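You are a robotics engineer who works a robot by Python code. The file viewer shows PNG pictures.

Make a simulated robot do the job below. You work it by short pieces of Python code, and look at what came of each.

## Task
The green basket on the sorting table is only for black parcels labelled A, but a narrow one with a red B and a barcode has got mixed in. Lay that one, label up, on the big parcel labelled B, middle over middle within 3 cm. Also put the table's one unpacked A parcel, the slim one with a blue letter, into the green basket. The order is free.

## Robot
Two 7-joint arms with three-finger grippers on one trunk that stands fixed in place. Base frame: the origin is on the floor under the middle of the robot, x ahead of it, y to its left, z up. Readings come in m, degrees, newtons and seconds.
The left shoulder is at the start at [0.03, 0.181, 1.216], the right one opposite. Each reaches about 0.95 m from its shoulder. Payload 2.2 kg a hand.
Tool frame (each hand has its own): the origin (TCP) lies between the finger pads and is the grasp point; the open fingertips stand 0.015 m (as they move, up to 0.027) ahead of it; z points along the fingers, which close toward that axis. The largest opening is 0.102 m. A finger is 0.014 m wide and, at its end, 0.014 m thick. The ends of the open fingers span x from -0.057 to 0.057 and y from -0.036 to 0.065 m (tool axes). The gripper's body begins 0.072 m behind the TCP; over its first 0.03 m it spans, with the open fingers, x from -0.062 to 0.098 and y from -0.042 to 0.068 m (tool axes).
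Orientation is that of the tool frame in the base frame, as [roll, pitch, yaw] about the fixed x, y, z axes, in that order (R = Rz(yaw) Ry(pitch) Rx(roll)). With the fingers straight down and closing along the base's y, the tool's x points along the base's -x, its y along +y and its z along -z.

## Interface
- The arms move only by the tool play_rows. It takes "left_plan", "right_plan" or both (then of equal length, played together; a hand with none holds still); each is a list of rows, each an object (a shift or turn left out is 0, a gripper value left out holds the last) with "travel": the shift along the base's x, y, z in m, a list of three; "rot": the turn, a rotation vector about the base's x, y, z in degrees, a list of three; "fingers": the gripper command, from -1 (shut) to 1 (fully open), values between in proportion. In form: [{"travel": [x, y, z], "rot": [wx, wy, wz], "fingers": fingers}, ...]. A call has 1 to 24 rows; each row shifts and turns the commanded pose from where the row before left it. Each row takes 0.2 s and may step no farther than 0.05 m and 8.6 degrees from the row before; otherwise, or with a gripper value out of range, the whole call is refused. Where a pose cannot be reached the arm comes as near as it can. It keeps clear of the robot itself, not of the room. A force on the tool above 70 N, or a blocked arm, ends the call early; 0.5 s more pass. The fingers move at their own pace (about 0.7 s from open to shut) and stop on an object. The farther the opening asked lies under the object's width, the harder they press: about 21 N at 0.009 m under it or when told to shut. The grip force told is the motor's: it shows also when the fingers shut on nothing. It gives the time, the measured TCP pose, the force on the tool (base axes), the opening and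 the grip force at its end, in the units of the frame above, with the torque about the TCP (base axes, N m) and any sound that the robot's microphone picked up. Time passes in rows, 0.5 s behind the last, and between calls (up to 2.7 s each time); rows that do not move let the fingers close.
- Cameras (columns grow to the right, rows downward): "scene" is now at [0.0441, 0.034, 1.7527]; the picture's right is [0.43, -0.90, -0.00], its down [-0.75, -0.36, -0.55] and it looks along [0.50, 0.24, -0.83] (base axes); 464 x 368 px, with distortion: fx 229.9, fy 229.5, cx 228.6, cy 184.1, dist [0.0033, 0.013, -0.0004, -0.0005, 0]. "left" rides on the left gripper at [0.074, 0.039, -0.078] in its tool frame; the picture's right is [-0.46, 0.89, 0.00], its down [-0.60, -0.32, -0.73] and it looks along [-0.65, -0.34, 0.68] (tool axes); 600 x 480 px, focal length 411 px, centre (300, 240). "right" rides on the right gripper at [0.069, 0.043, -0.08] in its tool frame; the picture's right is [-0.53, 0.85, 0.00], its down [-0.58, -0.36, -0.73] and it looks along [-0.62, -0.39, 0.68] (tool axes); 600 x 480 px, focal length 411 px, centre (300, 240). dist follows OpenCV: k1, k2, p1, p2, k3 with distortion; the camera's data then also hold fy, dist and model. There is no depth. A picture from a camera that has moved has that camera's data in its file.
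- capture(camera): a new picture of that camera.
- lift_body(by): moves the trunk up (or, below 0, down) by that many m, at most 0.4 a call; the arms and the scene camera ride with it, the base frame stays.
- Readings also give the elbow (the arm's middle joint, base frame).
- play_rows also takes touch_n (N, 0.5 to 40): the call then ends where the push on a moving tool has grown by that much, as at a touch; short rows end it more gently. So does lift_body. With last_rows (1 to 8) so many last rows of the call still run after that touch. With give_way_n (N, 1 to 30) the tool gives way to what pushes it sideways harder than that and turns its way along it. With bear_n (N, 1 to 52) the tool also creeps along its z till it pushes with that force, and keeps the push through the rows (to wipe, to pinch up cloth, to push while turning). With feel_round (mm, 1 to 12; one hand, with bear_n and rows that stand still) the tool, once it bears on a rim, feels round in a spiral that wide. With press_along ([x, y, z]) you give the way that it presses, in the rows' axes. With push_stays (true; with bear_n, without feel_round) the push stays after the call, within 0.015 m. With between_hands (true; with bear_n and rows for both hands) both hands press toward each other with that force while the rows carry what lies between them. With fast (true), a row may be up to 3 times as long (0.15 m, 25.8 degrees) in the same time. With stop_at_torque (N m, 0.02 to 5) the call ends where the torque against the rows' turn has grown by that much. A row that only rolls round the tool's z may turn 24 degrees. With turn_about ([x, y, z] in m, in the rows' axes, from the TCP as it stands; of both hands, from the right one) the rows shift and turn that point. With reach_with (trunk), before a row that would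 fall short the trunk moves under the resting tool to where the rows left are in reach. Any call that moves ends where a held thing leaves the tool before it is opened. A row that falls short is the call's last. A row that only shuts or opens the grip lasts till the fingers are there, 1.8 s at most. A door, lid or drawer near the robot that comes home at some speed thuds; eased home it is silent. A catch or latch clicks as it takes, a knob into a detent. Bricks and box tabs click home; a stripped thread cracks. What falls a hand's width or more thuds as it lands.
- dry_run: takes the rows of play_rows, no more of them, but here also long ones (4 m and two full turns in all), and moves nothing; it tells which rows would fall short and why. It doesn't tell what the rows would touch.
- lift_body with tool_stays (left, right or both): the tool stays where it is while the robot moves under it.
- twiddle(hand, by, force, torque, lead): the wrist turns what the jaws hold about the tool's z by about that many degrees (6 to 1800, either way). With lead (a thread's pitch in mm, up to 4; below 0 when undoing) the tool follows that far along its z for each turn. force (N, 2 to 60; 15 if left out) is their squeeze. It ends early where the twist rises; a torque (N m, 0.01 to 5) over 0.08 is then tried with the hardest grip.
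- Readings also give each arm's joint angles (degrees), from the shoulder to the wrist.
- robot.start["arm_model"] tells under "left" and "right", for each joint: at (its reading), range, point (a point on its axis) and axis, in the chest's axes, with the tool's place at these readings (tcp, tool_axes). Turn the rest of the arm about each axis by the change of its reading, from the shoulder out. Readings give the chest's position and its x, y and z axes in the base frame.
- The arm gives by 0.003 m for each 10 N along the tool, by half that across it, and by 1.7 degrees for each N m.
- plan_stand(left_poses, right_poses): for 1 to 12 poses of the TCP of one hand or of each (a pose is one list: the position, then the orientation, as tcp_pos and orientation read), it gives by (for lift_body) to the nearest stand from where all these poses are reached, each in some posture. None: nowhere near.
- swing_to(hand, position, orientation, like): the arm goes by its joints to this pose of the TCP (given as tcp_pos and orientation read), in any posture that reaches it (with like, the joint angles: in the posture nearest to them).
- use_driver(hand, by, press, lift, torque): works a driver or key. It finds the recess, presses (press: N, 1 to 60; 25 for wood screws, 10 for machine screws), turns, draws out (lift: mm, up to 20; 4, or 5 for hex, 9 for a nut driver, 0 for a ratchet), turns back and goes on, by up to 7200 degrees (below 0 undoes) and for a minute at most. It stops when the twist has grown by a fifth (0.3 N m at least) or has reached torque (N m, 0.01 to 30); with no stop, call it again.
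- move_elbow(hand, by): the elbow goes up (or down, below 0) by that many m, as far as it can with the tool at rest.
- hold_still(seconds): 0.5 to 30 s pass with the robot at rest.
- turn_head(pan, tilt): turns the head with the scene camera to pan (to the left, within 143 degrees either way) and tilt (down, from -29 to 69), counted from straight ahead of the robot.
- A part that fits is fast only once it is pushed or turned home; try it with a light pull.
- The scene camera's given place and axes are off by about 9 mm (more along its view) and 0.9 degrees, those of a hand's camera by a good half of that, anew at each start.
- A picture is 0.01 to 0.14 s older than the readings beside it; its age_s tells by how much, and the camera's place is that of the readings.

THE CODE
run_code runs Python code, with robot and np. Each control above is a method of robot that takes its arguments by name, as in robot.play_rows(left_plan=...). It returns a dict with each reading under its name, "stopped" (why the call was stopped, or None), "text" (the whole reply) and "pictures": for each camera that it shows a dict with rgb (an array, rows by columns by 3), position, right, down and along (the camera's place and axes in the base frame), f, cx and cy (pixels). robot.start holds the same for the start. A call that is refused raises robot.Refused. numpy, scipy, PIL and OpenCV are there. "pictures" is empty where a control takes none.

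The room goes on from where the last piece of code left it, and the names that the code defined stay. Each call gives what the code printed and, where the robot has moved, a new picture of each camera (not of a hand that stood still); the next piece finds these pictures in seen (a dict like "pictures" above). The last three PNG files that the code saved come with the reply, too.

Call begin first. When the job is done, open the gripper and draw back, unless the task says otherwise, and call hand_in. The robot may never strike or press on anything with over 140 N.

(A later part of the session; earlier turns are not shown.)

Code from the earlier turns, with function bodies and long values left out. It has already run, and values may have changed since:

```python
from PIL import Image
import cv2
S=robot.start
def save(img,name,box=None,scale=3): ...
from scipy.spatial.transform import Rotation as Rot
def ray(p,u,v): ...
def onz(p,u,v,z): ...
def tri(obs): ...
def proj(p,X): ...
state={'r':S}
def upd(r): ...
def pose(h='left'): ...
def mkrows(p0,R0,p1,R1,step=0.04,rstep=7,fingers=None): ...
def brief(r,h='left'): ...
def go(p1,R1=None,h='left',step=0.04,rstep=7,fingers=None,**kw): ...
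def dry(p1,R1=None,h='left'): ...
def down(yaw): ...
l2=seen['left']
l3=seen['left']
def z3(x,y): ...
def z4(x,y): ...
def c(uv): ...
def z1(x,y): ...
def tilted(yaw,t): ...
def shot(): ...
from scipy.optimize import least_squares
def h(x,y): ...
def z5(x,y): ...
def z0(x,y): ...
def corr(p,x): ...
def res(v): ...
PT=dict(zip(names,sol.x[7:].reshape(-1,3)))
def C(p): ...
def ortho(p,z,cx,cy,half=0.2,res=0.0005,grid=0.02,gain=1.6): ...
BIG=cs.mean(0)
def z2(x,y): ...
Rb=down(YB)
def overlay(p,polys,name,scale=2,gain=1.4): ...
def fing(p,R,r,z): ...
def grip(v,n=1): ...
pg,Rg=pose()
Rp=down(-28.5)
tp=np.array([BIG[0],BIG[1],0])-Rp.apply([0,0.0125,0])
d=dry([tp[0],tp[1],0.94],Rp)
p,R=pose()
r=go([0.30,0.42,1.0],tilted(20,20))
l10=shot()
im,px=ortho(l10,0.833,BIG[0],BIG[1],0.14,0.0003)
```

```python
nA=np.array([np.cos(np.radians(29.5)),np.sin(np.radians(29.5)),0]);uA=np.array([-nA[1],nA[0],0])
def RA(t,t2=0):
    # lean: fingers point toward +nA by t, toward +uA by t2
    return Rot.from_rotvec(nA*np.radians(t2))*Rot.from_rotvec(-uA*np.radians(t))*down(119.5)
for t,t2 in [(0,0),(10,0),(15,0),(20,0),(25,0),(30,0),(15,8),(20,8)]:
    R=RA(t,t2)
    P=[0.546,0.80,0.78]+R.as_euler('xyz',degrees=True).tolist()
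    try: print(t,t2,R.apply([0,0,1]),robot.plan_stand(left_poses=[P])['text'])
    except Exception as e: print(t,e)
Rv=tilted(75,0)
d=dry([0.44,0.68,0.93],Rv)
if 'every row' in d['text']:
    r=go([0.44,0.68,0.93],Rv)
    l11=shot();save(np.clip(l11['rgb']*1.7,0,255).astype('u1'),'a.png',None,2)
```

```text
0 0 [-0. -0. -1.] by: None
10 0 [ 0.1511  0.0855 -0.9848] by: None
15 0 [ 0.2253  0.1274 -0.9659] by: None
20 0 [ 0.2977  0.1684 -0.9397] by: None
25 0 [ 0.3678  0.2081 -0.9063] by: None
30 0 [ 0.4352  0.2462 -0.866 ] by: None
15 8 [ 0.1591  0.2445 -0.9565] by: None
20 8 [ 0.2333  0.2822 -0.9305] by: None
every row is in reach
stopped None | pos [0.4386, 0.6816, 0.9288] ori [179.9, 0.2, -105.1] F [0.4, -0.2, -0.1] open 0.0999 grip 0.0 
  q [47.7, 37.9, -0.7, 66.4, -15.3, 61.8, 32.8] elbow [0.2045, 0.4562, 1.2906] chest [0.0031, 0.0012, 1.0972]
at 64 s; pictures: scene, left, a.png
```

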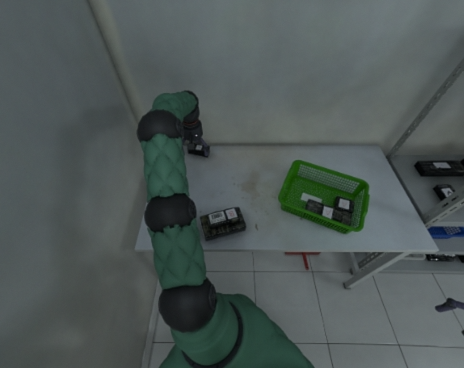

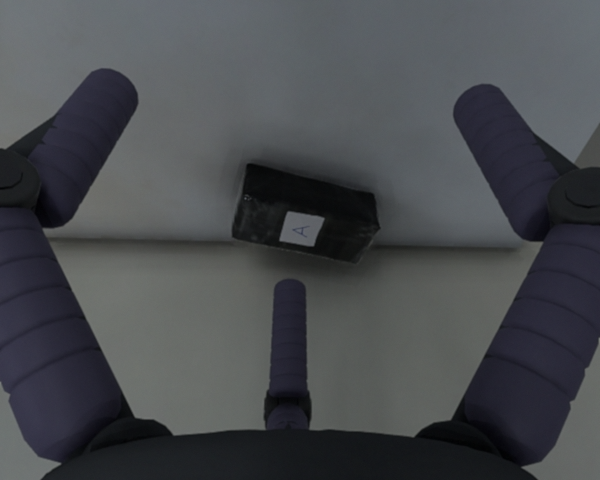

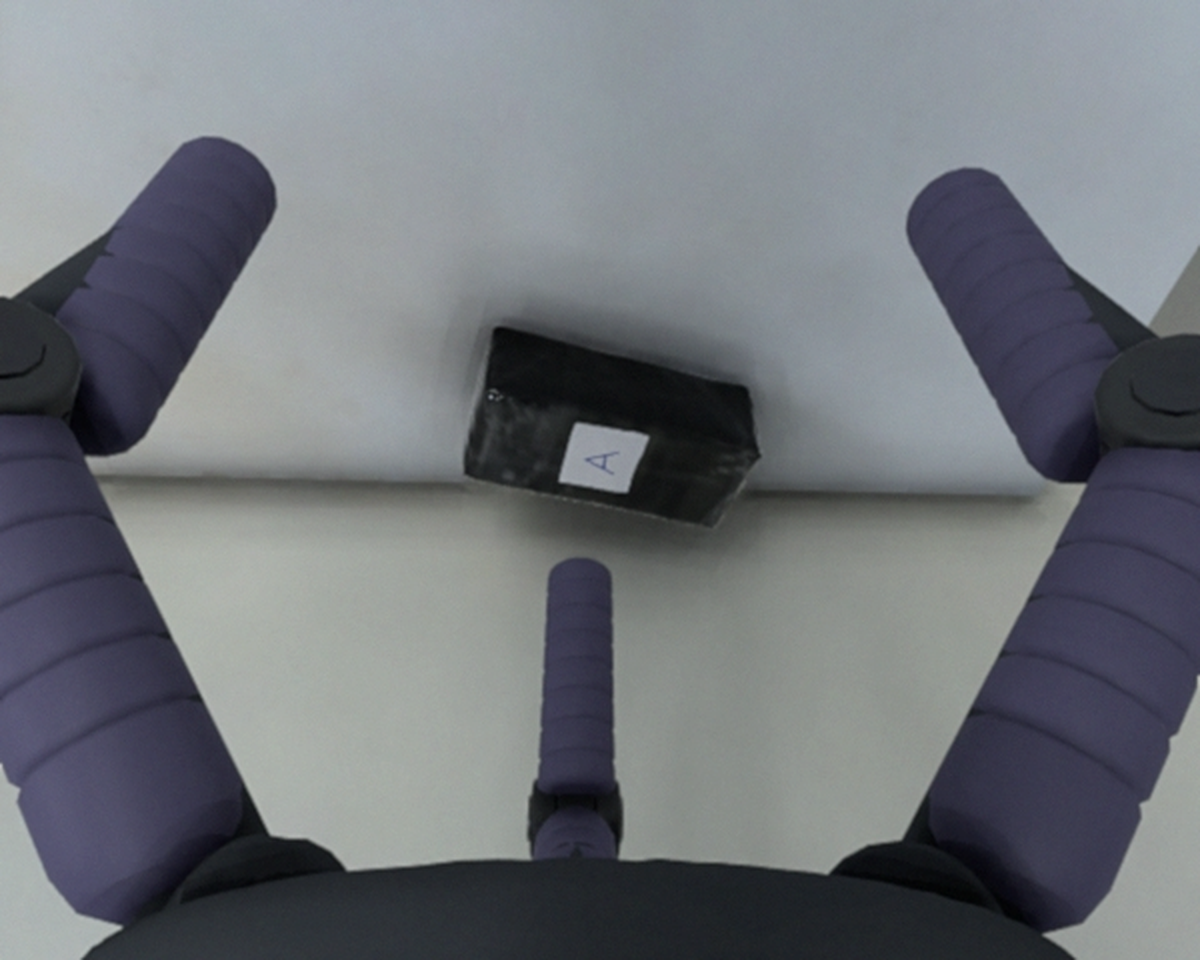

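```python
AM=S['arm_model']['left']
ax=np.array(AM['axis']);ax/=np.linalg.norm(ax,axis=1)[:,None];pt=np.array(AM['point']);q0=np.array(AM['at']);rng=np.array(AM['range'])
TA=np.array(AM['tool_axes']).T
def fk(q,chest,allp=False):
    R=np.eye(3);t=np.zeros(3);P=[]
    for i in range(7):
        P.append(R@pt[i]+t+chest)
        Ri=Rot.from_rotvec(ax[i]*np.radians(q[i]-q0[i])).as_matrix()
        t=t+R@(pt[i]-Ri@pt[i]);R=R@Ri
    out=(R@np.array(AM['tcp'])+t+chest,R@TA)
    return out+(np.array(P),) if allp else out
r=state['r'];f=fk(r['left_joint angles'],np.array(r['chest position']),True);print(f[0],r['left_tcp_pos'],Rot.from_matrix(f[1]).as_euler('xyz',degrees=True));print(f[2])
def ik(p,R,cz,qi=None):
    ch=np.array([0.003,0,cz]);Rm=R.as_matrix()
    if qi is None:qi=np.array([45,70,0,30,-10,60,70.])
    def f(q):
        a,b=fk(q,ch);return np.r_[(a-p),Rot.from_matrix(b@Rm.T).as_rotvec()*0.5,(q-qi)*1e-6]
    s=least_squares(f,qi,bounds=(rng[:,0]+1,rng[:,1]-1))
    return s.x,np.linalg.norm(s.fun[:3]),np.degrees(np.linalg.norm(s.fun[3:6])*2)
for cz in (1.096,1.0,0.92):
  for t,t2 in [(0,0),(10,5),(15,8),(20,10),(25,12),(30,15),(40,15),(50,20)]:
    q,e,er=ik(np.array([0.546,0.80,0.78]),RA(t,t2),cz)
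    print(cz,t,t2,q.round(0),round(e,4),round(er,1))
print(robot.plan_stand(left_poses=[list(r['left_tcp_pos'])+list(r['left_orientation'])]))
```

```text
[0.4374 0.6811 0.9339] [0.4386, 0.6816, 0.9288] [-179.8293    0.4152 -105.0094]
[[0.0307 0.1245 0.9413]
 [0.0304 0.1819 1.0987]
 [0.1075 0.3124 1.2085]
 [0.2039 0.4553 1.2909]
 [0.2824 0.5399 1.2719]
 [0.4363 0.6797 1.1624]
 [0.4367 0.6801 1.0924]]
1.096 0 0 [ 50.  81. -11.  18. -13.  74.  71.] 0.0706 3.6
1.096 10 5 [ 50.  82. -11.  18. -15.  64.  71.] 0.0352 1.7
1.096 15 8 [ 50.  82. -11.  18. -16.  59.  71.] 0.0175 0.8
1.096 20 10 [ 50.  83. -11.  18. -17.  53.  71.] 0.0014 0.1
1.096 25 12 [ 50.  65.   6.  30. -20.  37.  75.] 0.0 0.0
1.096 30 15 [ 50.  57.  16.  33. -27.  27.  80.] 0.0 0.0
1.096 40 15 [ 52.  54.  13.  48. -32.   8.  86.] 0.0 0.0
1.096 50 20 [53. 51. 18. 52. -2. -9. 51.] 0.0 0.0
1.0 0 0 [ 48.  74. -11.  18. -13.  81.  71.] 0.0663 3.5
1.0 10 5 [ 48.  75. -11.  18. -15.  71.  71.] 0.03 1.5
1.0 15 8 [ 48.  75. -11.  18. -16.  66.  71.] 0.0117 0.6
1.0 20 10 [ 48.  65.  -3.  27. -18.  54.  73.] 0.0 0.0
1.0 25 12 [ 48.  54.   6.  37. -20.  41.  76.] 0.0 0.0
1.0 30 15 [ 48.  48.  11.  44. -26.  31.  80.] 0.0 0.0
1.0 40 15 [ 50.  43.  15.  52. -26.  13.  80.] 0.0 0.0
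1.0 50 20 [52. 43. 11. 64. 13. -6. 37.] 0.0 0.0
0.92 0 0 [ 47.  69. -11.  18. -14.  86.  71.] 0.0702 3.7
0.92 10 5 [ 47.  69. -11.  18. -15.  77.  71.] 0.0336 1.7
0.92 15 8 [ 46.  69. -11.  18. -16.  72.  71.] 0.0149 0.8
0.92 20 10 [ 47.  62.  -6.  24. -17.  63.  72.] 0.0 0.0
0.92 25 12 [ 47.  49.   5.  36. -19.  48.  74.] 0.0 0.0
0.92 30 15 [ 47.  42.  10.  43. -24.  37.  78.] 0.0 0.0
0.92 40 15 [ 49.  36.  14.  54. -22.  20.  76.] 0.0 0.0
0.92 50 20 [ 50.  24.  39.  43. -26.   7.  77.] 0.0 0.0
{'stopped': None, 'text': 'by: 0.0', 'by': 0.0, 'pictures': {}}
at 64 s; pictures: scene
```

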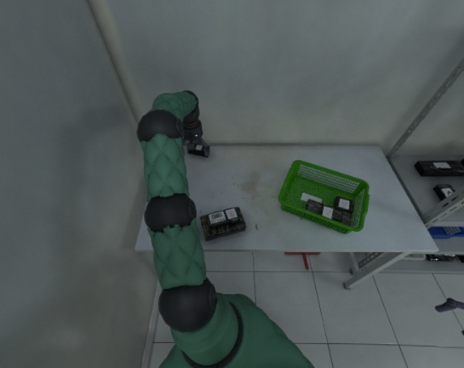

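```python
print('label',tri([(C(l2),*z2(442,428)),(C(l3),389,353),(C(l11),*h(603,458))]))
print([onz(C(l11),*h(*a),0.749) for a in [(497,326),(749,386)]])
Ac=np.array([onz(C(l11),*h(*a),0.79) for a in [(487,392),(761,457),(714,527),(464,473)]]);print(Ac,Ac.mean(0))
print([onz(C(l11),*h(*a),0.749) for a in [(110,477),(440,484),(800,491),(1030,496)]])
for t,t2 in [(22,10),(25,10),(28,10),(30,10),(25,15),(30,15),(35,10),(35,15),(40,15),(45,15)]:
    R=RA(t,t2)
    P=[0.540,0.795,0.785]+R.as_euler('xyz',degrees=True).tolist()
    print(t,t2,round(np.degrees(np.arccos(-R.apply([0,0,1])[2])),1),robot.plan_stand(left_poses=[P])['text'])
for x,y in [(0.50,0.75),(0.48,0.73),(0.46,0.71),(0.44,0.68)]:
    P=[x,y,0.78]+RA(0,0).as_euler('xyz',degrees=True).tolist()
    print(x,y,robot.plan_stand(left_poses=[P])['text'])
```

```text
label (array([0.5371, 0.7957, 0.788 ]), [0.0011, 0.0006, 0.0012])
[array([0.5449, 0.7408, 0.749 ]), array([0.4886, 0.8364, 0.749 ])]
[[0.545  0.7405 0.79  ]
 [0.4902 0.8381 0.79  ]
 [0.5305 0.8603 0.79  ]
 [0.5846 0.763  0.79  ]] [0.5376 0.8005 0.79  ]
[array([0.7482, 0.6732, 0.749 ]), array([0.6354, 0.7849, 0.749 ]), array([0.5094, 0.909 , 0.749 ]), array([0.4277, 0.9901, 0.749 ])]
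22 10 24.1 by: None
25 10 26.8 by: None
28 10 29.6 by: -0.1
30 10 31.5 by: -0.1
25 15 28.9 by: -0.1
30 15 33.2 by: -0.1
35 10 36.2 by: -0.1
35 15 37.7 by: -0.1
40 15 42.3 by: -0.1
45 15 46.9 by: -0.1
0.5 0.75 by: None
0.48 0.73 by: None
0.46 0.71 by: 0.0
0.44 0.68 by: 0.0
at 64 s; pictures: scene
```

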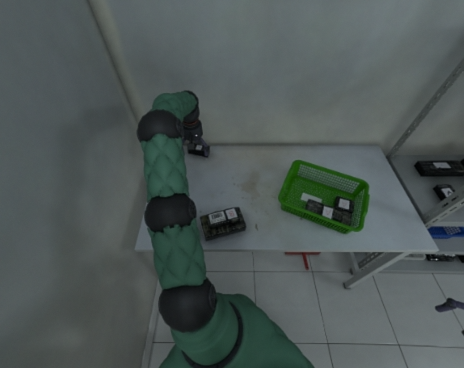

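```python
r=grip(-1,1)
r=upd(robot.hold_still(seconds=0.5))
ls=shot();save(ls['rgb'],'a.png',(150,50,450,330),3)
for t,t2 in [(30,12),(33,12),(36,13),(40,14)]:
    R=RA(t,t2)
    print(t,t2,robot.plan_stand(left_poses=[[0.54,0.797,z]+R.as_euler('xyz',degrees=True).tolist() for z in (0.81,0.86)])['text'])
    dry([0.54,0.797,0.81],R)
```

```text
stopped None | pos [0.439, 0.6821, 0.9303] ori [179.9, 0.4, -105.0] F [-0.3, 0.4, -0.1] open 0.0 grip 21.0 
  q [47.6, 37.6, -0.6, 66.7, -15.4, 61.7, 32.9] elbow [0.2026, 0.4546, 1.2899] chest [0.0031, 0.0012, 1.0972]
30 12 by: 0.0
every row is in reach
33 12 by: 0.0
every row is in reach
36 13 by: -0.1
every row is in reach
40 14 by: -0.1
every row is in reach
at 67 s; pictures: scene, left, a.png
```

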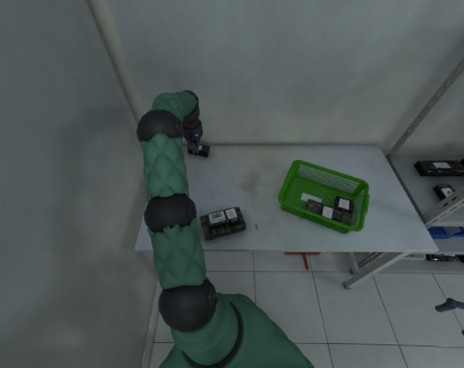

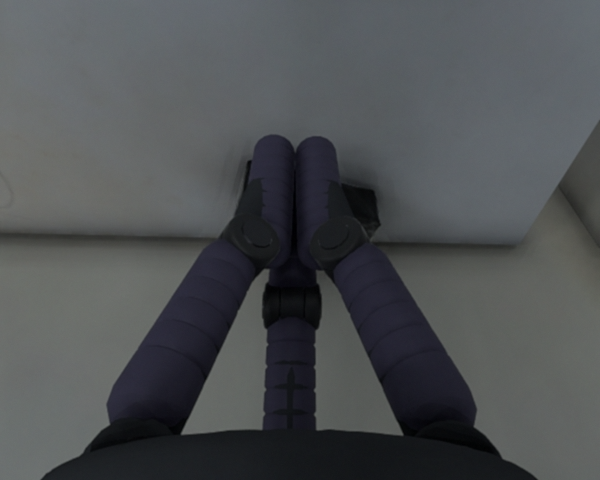

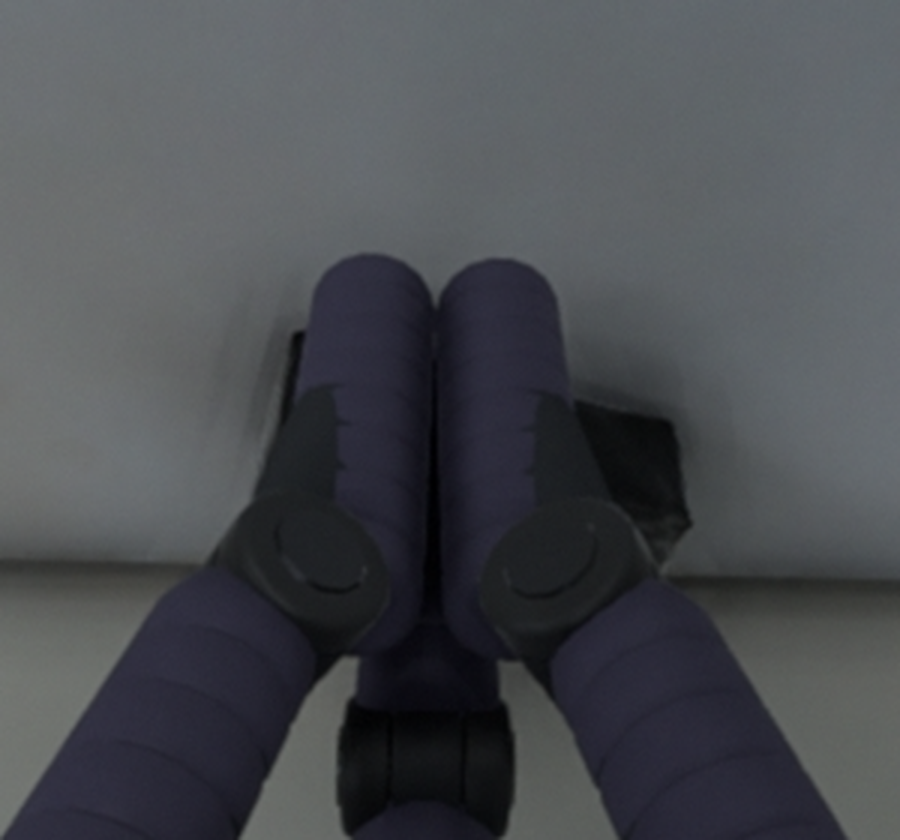

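```python
p,R=pose();o,d=ray(C(ls),150+498/3,50+318/3);o=R.inv().apply(o-p);d=R.inv().apply(d)
tip=o+d*(0-o[0])/d[0];print('tip centre',tip)
tip=np.array([0,0.008,min(max(tip[2],0.012),0.02)])
Rd=RA(31,12)
Pp=np.array([0.537,0.799,0.789])+0.005*nA
Tp=Pp+[0,0,0.007]-Rd.apply(tip);print(Tp)
dry([0.50,0.75,0.90],Rd)
r=go([0.50,0.75,0.90],Rd,step=0.03,rstep=6)
d=dry(Tp+[0,0,0.025],Rd)
r=go(Tp+[0,0,0.025],Rd,step=0.015,touch_n=4)
l12=shot()
p,R=pose()
cc=p+R.apply(tip)
circ=[[cc[0]+0.004*np.cos(t),cc[1]+0.004*np.sin(t),0.789] for t in np.linspace(0,6.28,16)]
overlay(l12,[(Ac,(255,0,0)),(circ,(0,255,255))],'a.png',gain=1.8)
```

```text
tip centre [0.     0.0094 0.0207]
[0.5405 0.7959 0.8168]
every row is in reach
stopped None | pos [0.5016, 0.7504, 0.8991] ori [-149.1, 12.0, -60.4] F [0.2, -1.0, 0.2] open 0.0 grip 21.0 
  q [49.3, 34.0, 8.9, 71.4, -30.0, 19.2, 87.3] elbow [0.199, 0.4556, 1.2811] chest [0.0031, 0.0012, 1.0972]
every row is in reach
stopped None | pos [0.5392, 0.7947, 0.8433] ori [-149.2, 11.9, -60.4] F [-0.6, -0.1, 0.3] open 0.0 grip 20.5 
  q [50.2, 51.7, 3.0, 53.4, -21.5, 24.4, 77.8] elbow [0.2371, 0.4799, 1.1937] chest [0.0034, 0.0016, 1.0972]
at 73 s; pictures: scene, left, a.png
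```

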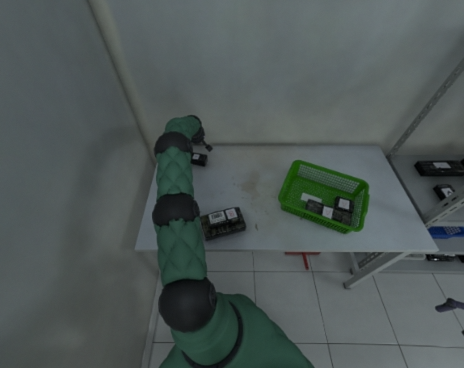

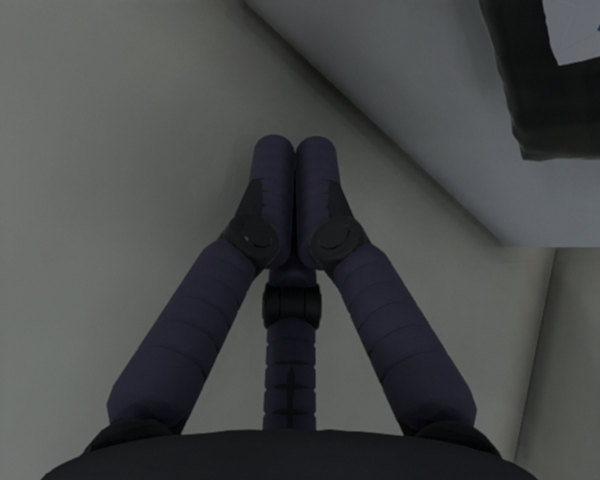

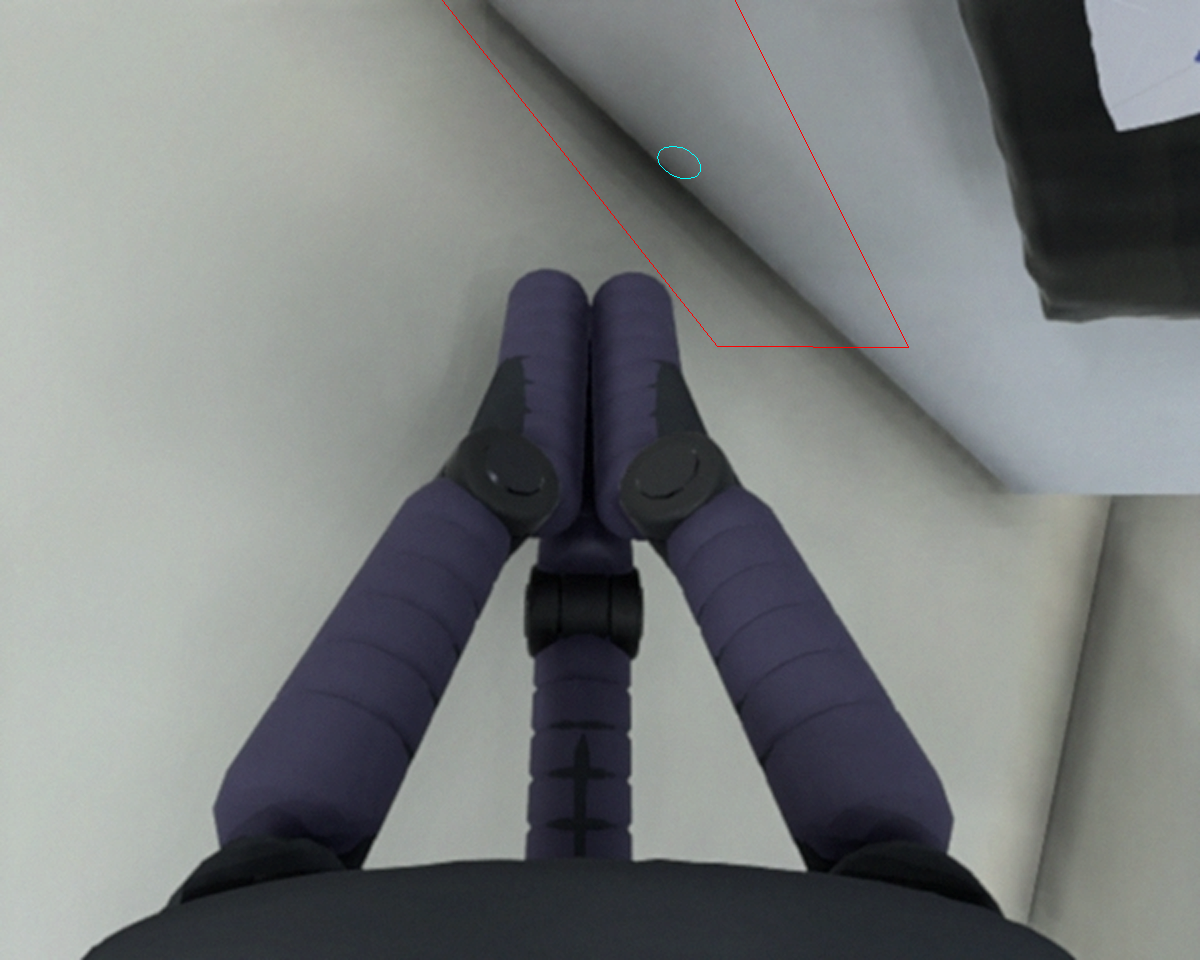

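```python
print(onz(C(l12),*h(1118,131),0.789),onz(C(l12),*h(1043,320),0.789),l12['position'])
r=go([0.52,0.77,0.92],Rd,step=0.02,touch_n=4)
r=go([0.42,0.64,0.94],down(75),step=0.03,rstep=6,fingers=1)
r=upd(robot.hold_still(seconds=1.0))
l13=shot();save(np.clip(l13['rgb']*1.7,0,255).astype('u1'),'a.png',None,2)
s3=robot.capture(camera='scene')['pictures']['scene'];save(s3['rgb'],'b.png',(130,120,430,270),4)
```

```text
[0.4788 0.7745 0.789 ] [0.471  0.8191 0.789 ] [0.5152 0.6878 0.8716]
stopped None | pos [0.5197, 0.7708, 0.9185] ori [-148.7, 11.9, -60.3] F [-0.3, 0.3, 0.2] open 0.0 grip 20.4 
  q [48.6, 37.9, 5.8, 64.8, -24.5, 24.2, 81.7] elbow [0.2078, 0.4629, 1.2701] chest [0.0032, 0.0013, 1.0972]
stopped None | pos [0.4187, 0.6414, 0.9407] ori [179.9, 0.1, -105.4] F [-1.0, 1.0, -0.5] open 0.0994 grip 0.1 
  q [46.3, 28.2, 4.1, 76.6, -16.4, 57.2, 35.5] elbow [0.1818, 0.4358, 1.3272] chest [0.0031, 0.0011, 1.0972]
at 81 s; pictures: scene, left, a.png, b.png
```

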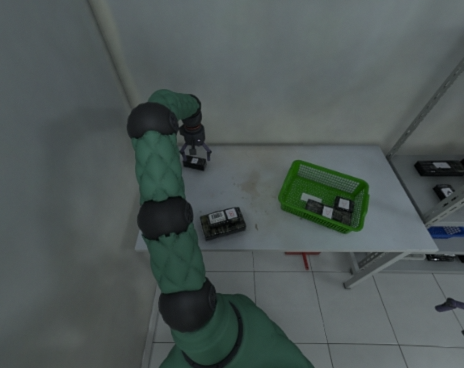

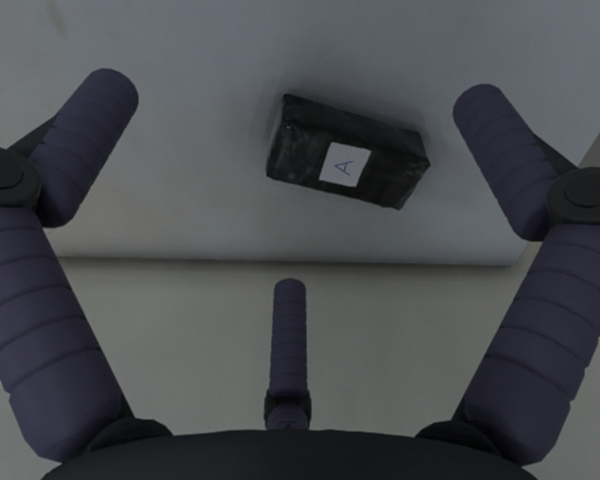

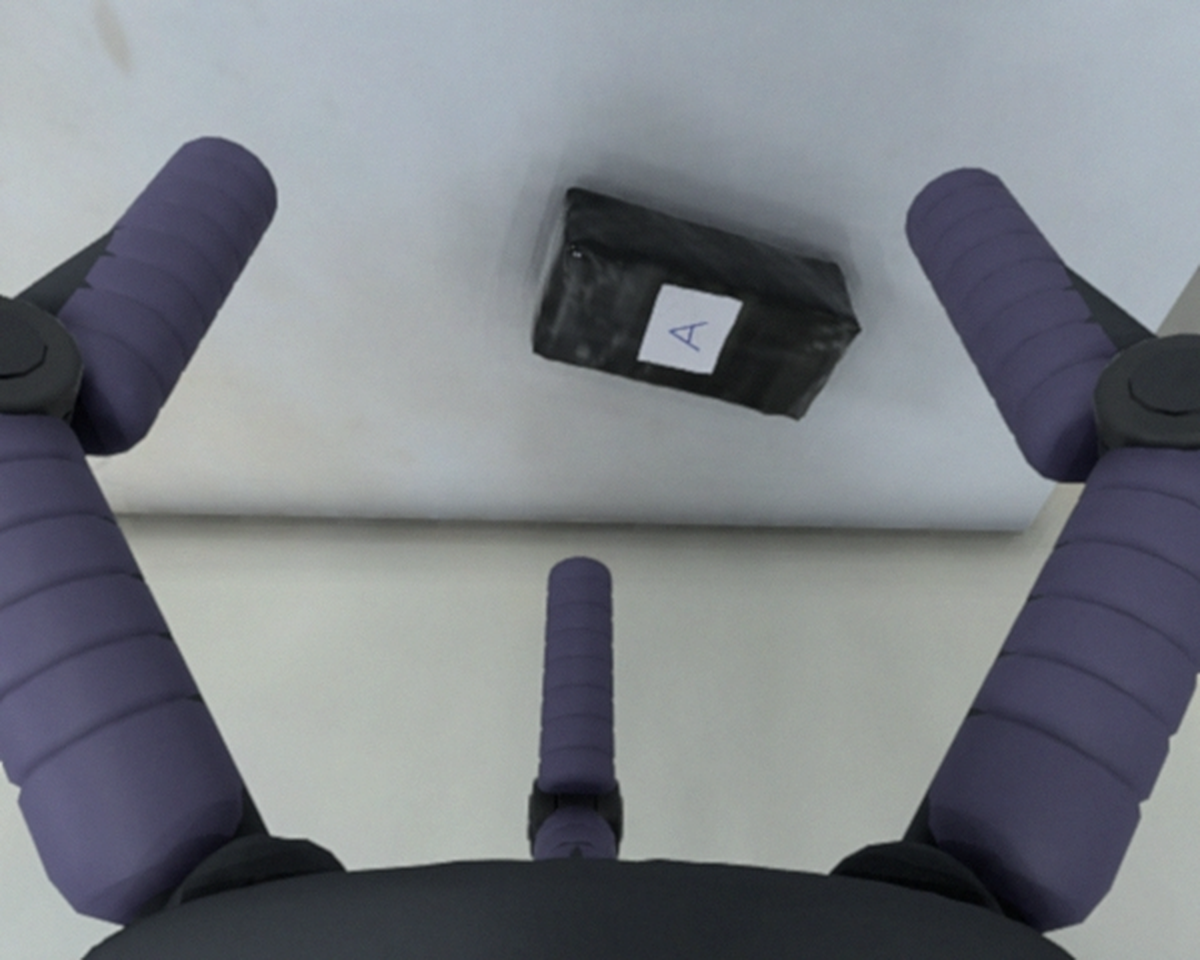

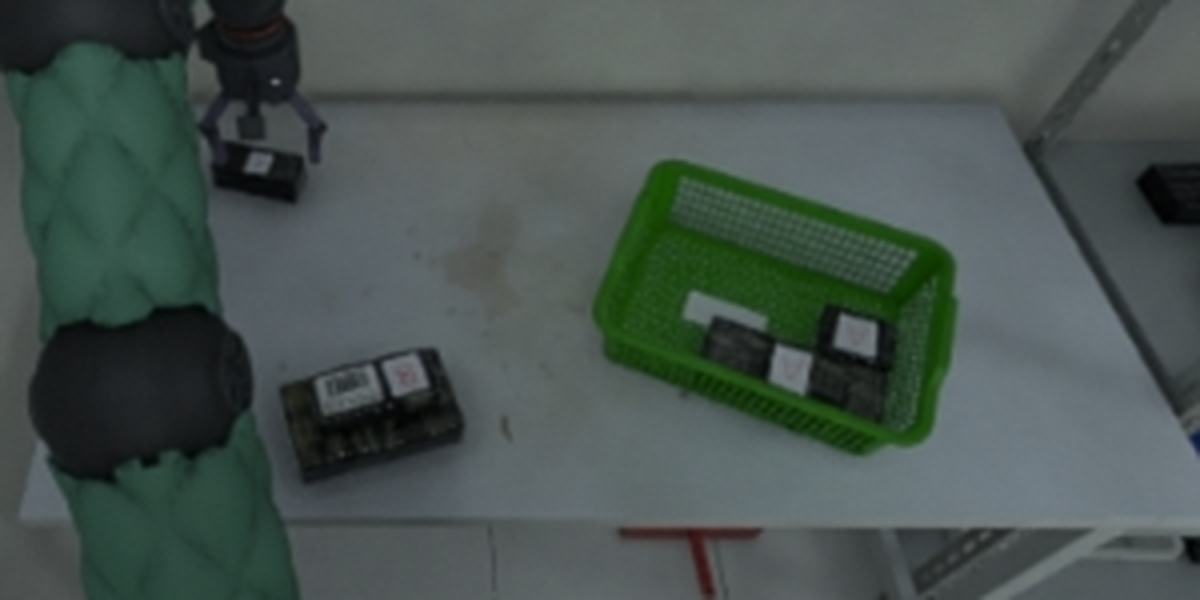

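```python
print([onz(C(l13),*h(*a),0.749) for a in [(569,187),(839,263)]])
Ac=np.array([onz(C(l13),*h(*a),0.789) for a in [(566,245),(861,328),(799,420),(532,350)]]);print(Ac,Ac.mean(0))
cA=Ac.mean(0)
e=(Ac[1]-Ac[0]+Ac[2]-Ac[3])/2;print('len',np.linalg.norm(e),np.degrees(np.arctan2(e[1],e[0])),'w',np.linalg.norm(Ac[3]-Ac[0]),np.linalg.norm(Ac[2]-Ac[1]))
r=upd(robot.hold_still(seconds=3))
l14=shot()
a=cv2.cvtColor(l13['rgb'],cv2.COLOR_RGB2GRAY).astype('f4')[80:230,250:450];b=cv2.cvtColor(l14['rgb'],cv2.COLOR_RGB2GRAY).astype('f4')[80:230,250:450]
print('shift',cv2.phaseCorrelate(a,b))
for t,t2 in [(0,0),(4,2),(7,3),(10,4)]:
    R=RA(t,t2);T=cA+0.01*nA;T[2]=0.78
    print(t,t2,robot.plan_stand(left_poses=[T.tolist()+R.as_euler('xyz',degrees=True).tolist()])['text']);dry(T,R)
```

```text
[array([0.4659, 0.6813, 0.749 ]), array([0.4103, 0.7765, 0.749 ])]
[[0.4659 0.6813 0.789 ]
 [0.4113 0.7782 0.789 ]
 [0.4528 0.8013 0.789 ]
 [0.5058 0.7037 0.789 ]] [0.4589 0.7411 0.789 ]
len 0.11112943455950017 118.9463128988571 w 0.045796933623452114 0.04740664047431122
shift ((-0.030485050178086226, -0.004530869624318257), 0.9159612967809041)
0 0 by: None
every row is in reach
4 2 by: None
every row is in reach
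7 3 by: 0.0
every row is in reach
10 4 by: -0.1
every row is in reach
at 84 s; pictures: scene
```

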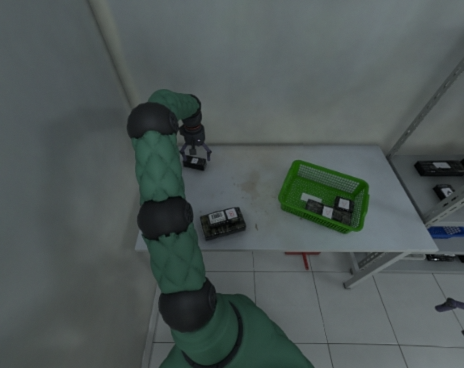

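```python
Ra=RA(4,1.5)
Ta=np.array([cA[0],cA[1],0.768])-Ra.apply([0,0.012,0.012]);print(Ta)
zax=Ra.apply([0,0,1])
dry(Ta-zax*0.10,Ra)
r=go(Ta-zax*0.11,Ra,step=0.02,rstep=6,fingers=0.86)
r=go(Ta-zax*0.05,Ra,step=0.015,touch_n=4)
l15=shot();p,R=pose()
overlay(l15,[(Ac,(255,0,0))]+fing(Ta,R,state['r']['left_opening']/2,0.789),'a.png',gain=1.8)
```

```text
[0.4688 0.7463 0.7808]
every row is in reach
stopped None | pos [0.4648, 0.7394, 0.8895] ori [-175.8, 1.6, -60.5] F [0.1, 0.0, 0.0] open 0.0928 grip 0.0 
  q [50.1, 49.4, -1.3, 49.8, -14.0, 62.4, 73.1] elbow [0.2296, 0.4779, 1.2232] chest [0.0031, 0.0014, 1.0972]
stopped None | pos [0.4661, 0.7427, 0.8327] ori [-176.0, 1.5, -60.5] F [-0.3, 0.7, -0.6] open 0.0928 grip 0.0 
  q [51.1, 54.8, -0.2, 46.7, -14.1, 59.0, 72.9] elbow [0.2357, 0.4863, 1.1853] chest [0.0033, 0.0016, 1.0972]
at 89 s; pictures: scene, left, a.png
```

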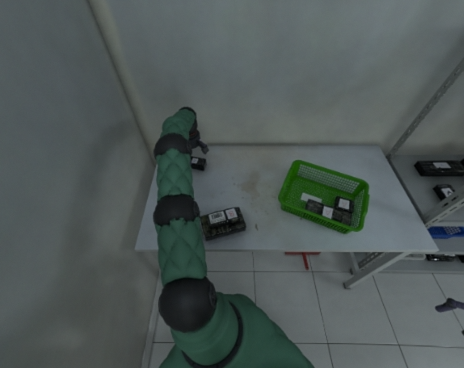

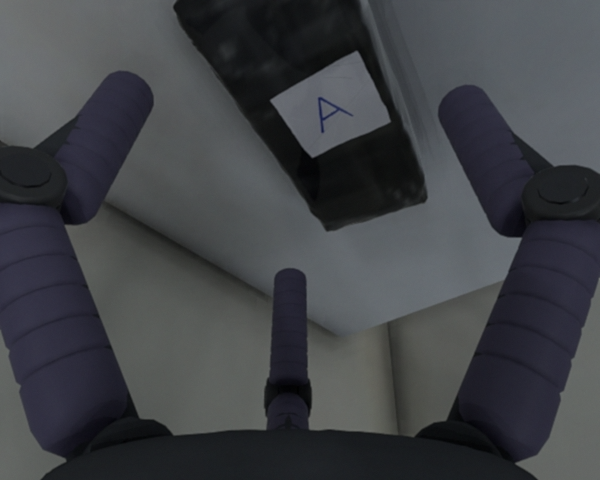

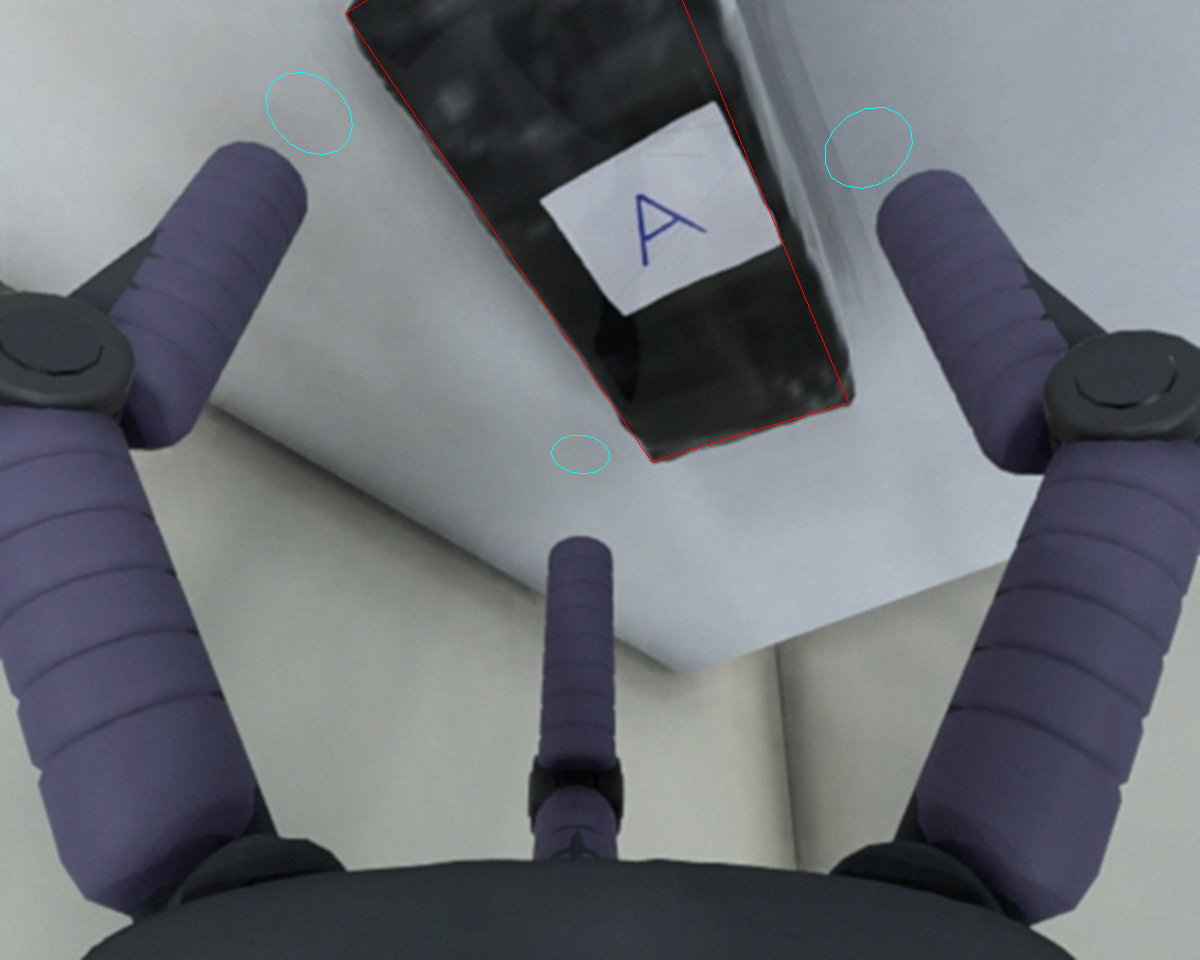

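```python
r=go(Ta+[0,0,-0.001],Ra,step=0.01,touch_n=4)
```

```text
stopped None | pos [0.4698, 0.7456, 0.7794] ori [-176.0, 1.5, -60.5] F [-0.4, -0.4, 0.0] open 0.0928 grip 0.0 
  q [52.1, 61.7, -0.3, 41.4, -14.0, 57.4, 72.2] elbow [0.2433, 0.4876, 1.1384] chest [0.0033, 0.0015, 1.0972]
at 91 s; pictures: scene, left
```

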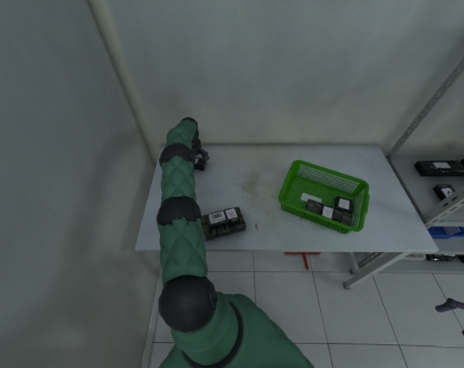

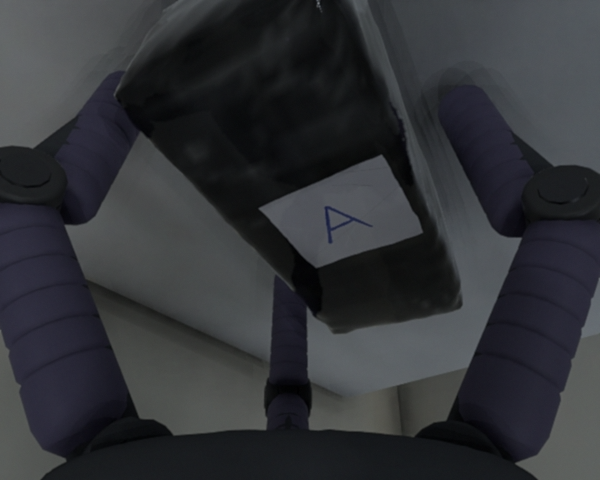

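```python
r=grip(0.5,2)
r=grip(0.1,3)
pg2,Rg2=pose();lg2=shot()
save(lg2['rgb'],'a.png',None,1)
r=go(pg2+[-0.005,-0.005,0.05],Ra,step=0.008)
r=upd(robot.hold_still(seconds=1));brief(r)
```

```text
stopped None | pos [0.4698, 0.7457, 0.7784] ori [-176.2, 1.5, -60.6] F [-1.5, -0.8, 0.3] open 0.0732 grip 2.4 
  q [52.1, 62.0, -0.5, 41.0, -14.0, 57.9, 72.2] elbow [0.2438, 0.4875, 1.1388] chest [0.0032, 0.0014, 1.0972]
stopped None | pos [0.47, 0.746, 0.7785] ori [-176.5, 1.5, -60.6] F [-1.3, -0.4, 0.0] open 0.0719 grip 19.6 
  q [52.1, 62.5, -0.8, 40.3, -14.0, 58.6, 72.1] elbow [0.2438, 0.4881, 1.1357] chest [0.0032, 0.0014, 1.0972]
stopped None | pos [0.4647, 0.7408, 0.8284] ori [-175.6, 1.3, -60.6] F [0.6, 0.1, -2.1] open 0.0719 grip 19.7 
  q [51.4, 53.7, 1.0, 47.7, -13.8, 57.6, 72.7] elbow [0.232, 0.4849, 1.1871] chest [0.0033, 0.0016, 1.0972]
stopped None | pos [0.4644, 0.7404, 0.8287] ori [-175.6, 1.4, -60.6] F [0.6, -0.2, -1.2] open 0.0719 grip 19.5 
  q [51.4, 53.6, 1.0, 47.9, -13.9, 57.6, 72.8] elbow [0.2323, 0.4861, 1.1886] chest [0.0033, 0.0016, 1.0972]
at 96 s; pictures: scene, left, a.png
```

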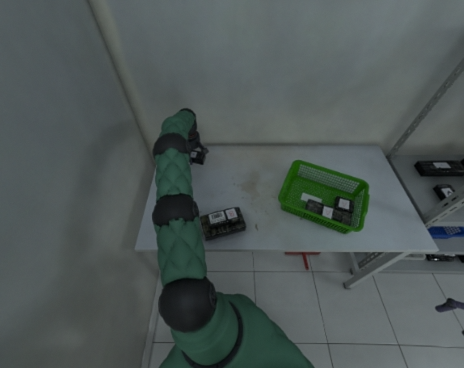

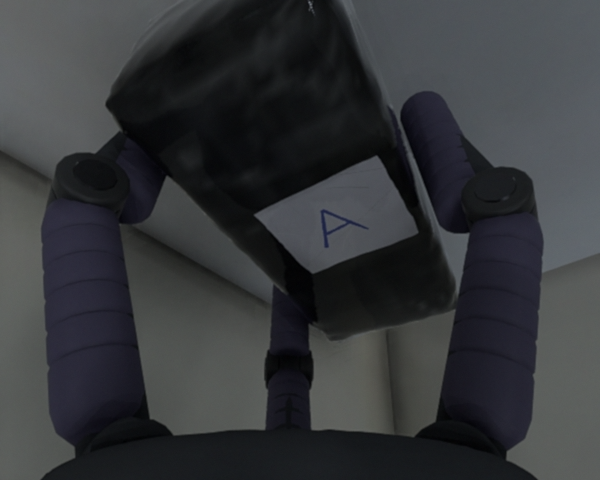

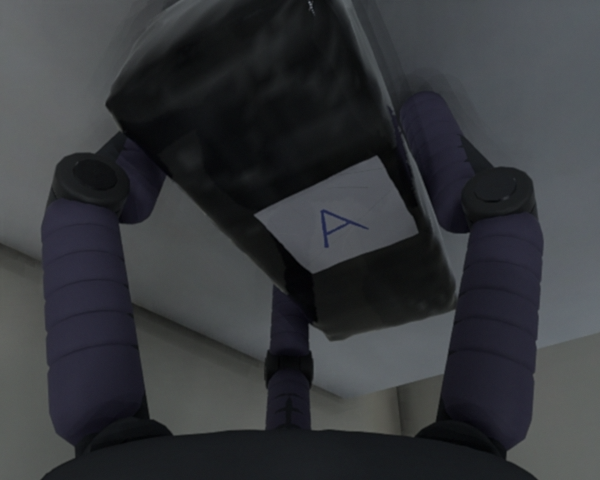

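```python
Rq=Rot.from_euler('z',-100,degrees=True)*Rg2
off=Rot.from_euler('z',-100,degrees=True).apply(np.array([pg2[0]-cA[0],pg2[1]-cA[1],0]))
Tq=np.array([0.7347,0.216,0])+off;print(Tq)
r=go([0.45,0.70,0.95],Ra,step=0.025)
d=dry([Tq[0],Tq[1],0.95],Rq)
if 'every row' in d['text']:
    r=go([Tq[0],Tq[1],0.95],Rq,step=0.028,rstep=5)
    dry([Tq[0],Tq[1],0.775],Rq)
s4=robot.capture(camera='scene')['pictures']['scene'];save(s4['rgb'],'b.png',(130,120,430,270),4)
l16=shot()
overlay(l16,[([PT[k] for k in ('a1','a2','a3','a4')],(255,0,0)),([PT[k] for k in ('A1','A2','A3','A4')],(255,0,0)),([[0.8652,0.0866,0.8268],[0.7806,0.3353,0.8233]],(255,255,0))],'a.png')
```

```text
[0.7376 0.2043 0.    ]
stopped None | pos [0.4498, 0.7008, 0.9503] ori [-176.0, 1.3, -60.1] F [-0.9, -0.3, -2.1] open 0.0719 grip 19.1 
  q [47.7, 35.8, 2.7, 61.5, -15.0, 61.3, 76.7] elbow [0.2032, 0.4499, 1.292] chest [0.0031, 0.0012, 1.0972]
every row is in reach
stopped None | pos [0.737, 0.2044, 0.9516] ori [-176.5, 1.8, -161.0] F [0.0, 0.9, -1.4] open 0.0719 grip 19.2 
  q [0.3, 61.5, 0.8, 42.6, -18.0, 72.8, 23.1] elbow [0.3807, 0.2316, 1.232] chest [0.0036, 0.0003, 1.0965]
every row is in reach
at 103 s; pictures: scene, left, b.png, a.png
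```

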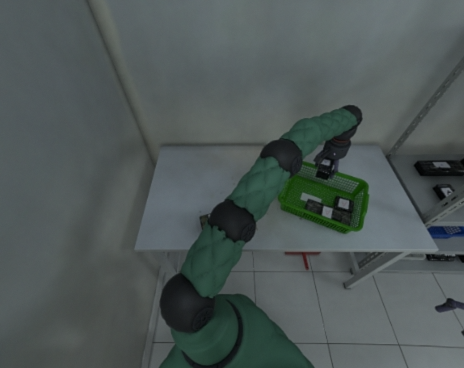

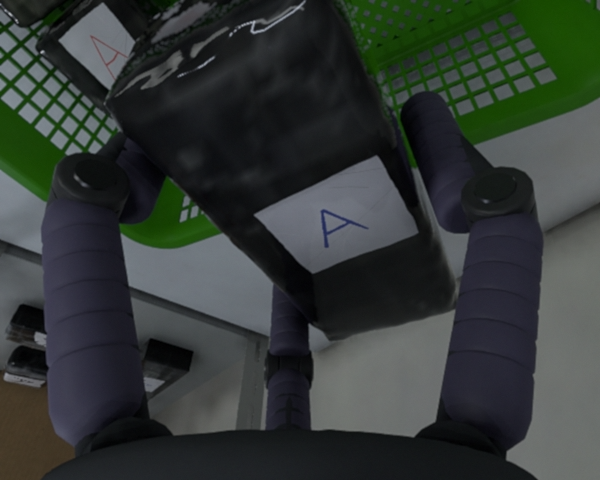

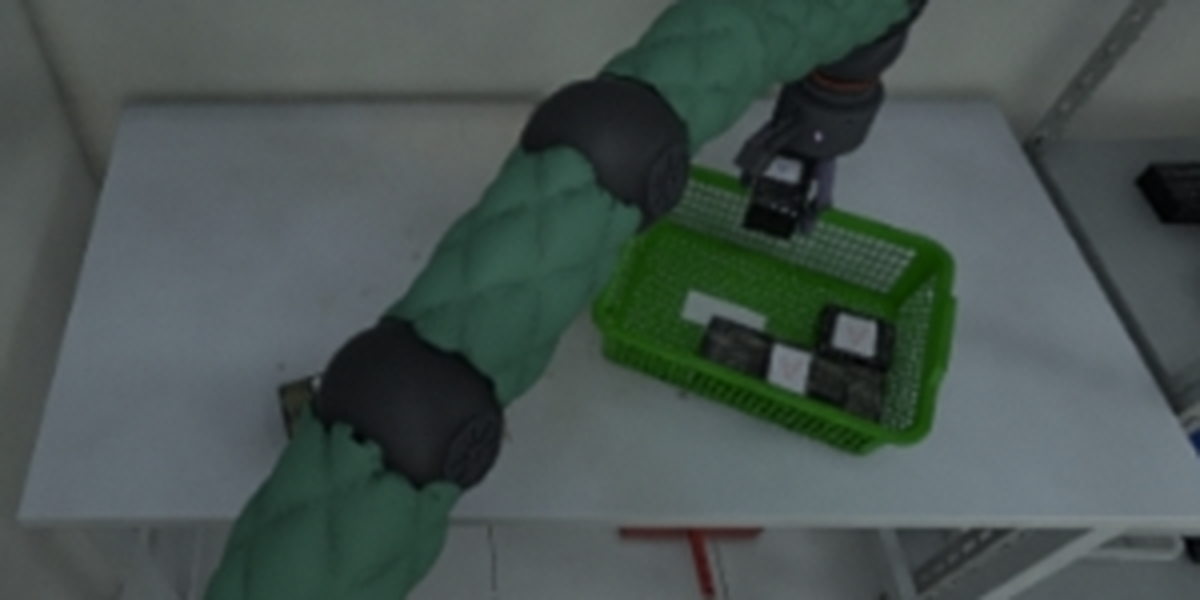

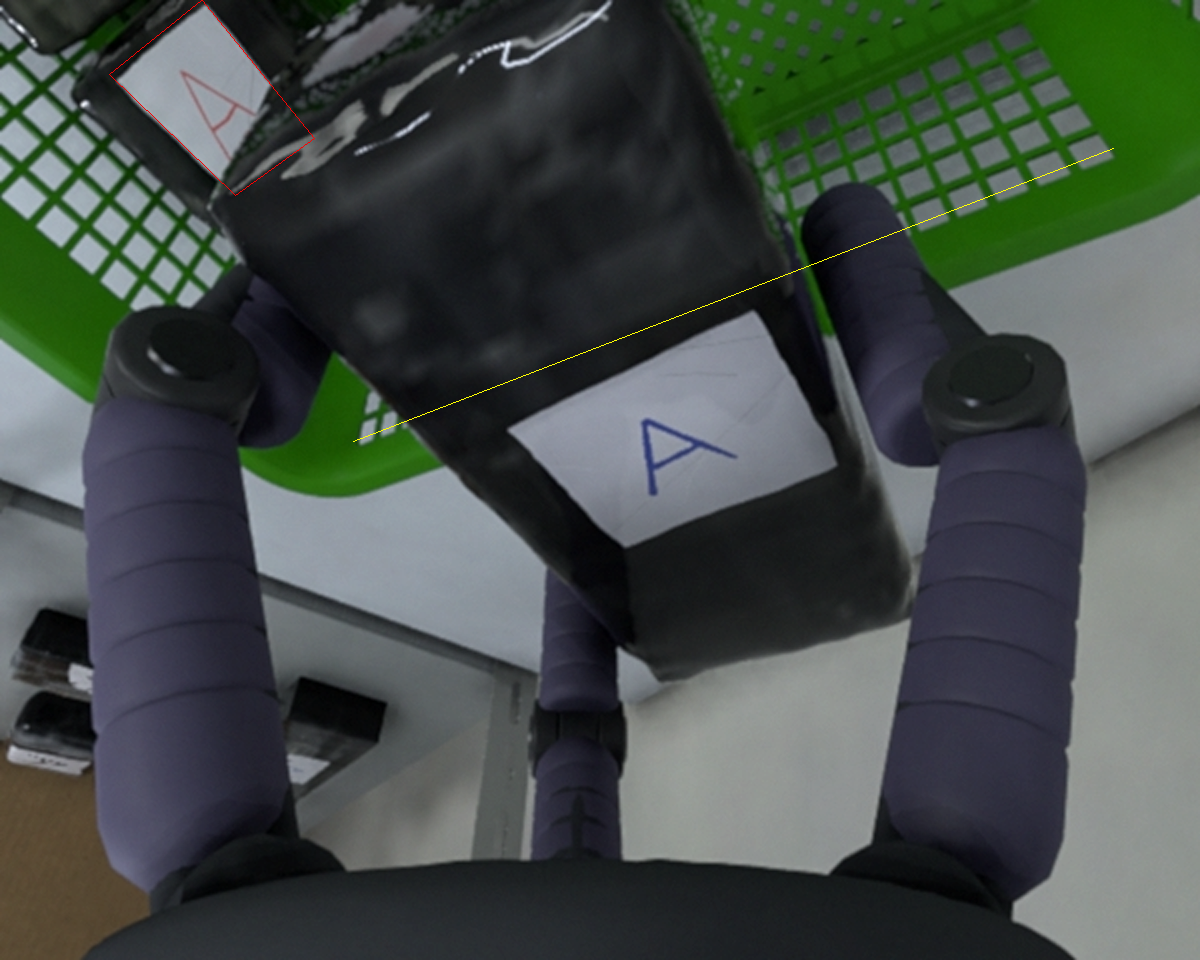

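```python
r=go([Tq[0],Tq[1],0.89],Rq,step=0.02)
r=go([Tq[0],Tq[1],0.80],Rq,step=0.01,touch_n=4)
if not r['stopped']:
    r=go([Tq[0],Tq[1],0.776],Rq,step=0.002,touch_n=3.5)
r=upd(robot.hold_still(seconds=0.7));brief(r)
```

```text
stopped None | pos [0.7362, 0.2047, 0.8879] ori [-176.4, 1.7, -160.5] F [-0.1, 0.2, -1.7] open 0.0719 grip 19.5 
  q [2.1, 63.6, 3.6, 43.7, -18.7, 66.5, 23.9] elbow [0.3856, 0.2373, 1.2073] chest [0.0036, 0.0003, 1.0965]
stopped None | pos [0.7398, 0.2039, 0.798] ori [-176.5, 1.6, -160.5] F [0.4, -0.7, -1.6] open 0.0719 grip 19.3 
  q [4.5, 72.0, 4.5, 39.1, -19.4, 61.4, 23.3] elbow [0.3955, 0.2281, 1.1481] chest [0.0037, 0.0003, 1.0965]
stopped stopped in row 12 (left hand): the force on the tool changed by as much as was asked; the commanded pose now lies on the row's line, as far along as the tool got | pos [0.7385, 0.2056, 0.7805] ori [-176.5, 1.3, -160.5] F [-0.4, 0.6, -0.3] open 0.0719 grip 19.4 
  q [5.2, 74.1, 4.4, 37.7, -19.3, 60.9, 22.9] elbow [0.403, 0.2296, 1.1351] chest [0.0035, 0.0003, 1.0965]
stopped None | pos [0.7386, 0.2055, 0.7806] ori [-176.3, 1.2, -160.5] F [-0.4, 0.6, -0.7] open 0.0719 grip 19.4 
  q [5.2, 74.1, 4.3, 37.7, -19.3, 61.0, 22.8] elbow [0.403, 0.2296, 1.1351] chest [0.0035, 0.0003, 1.0965]
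at 113 s; pictures: scene, left
```

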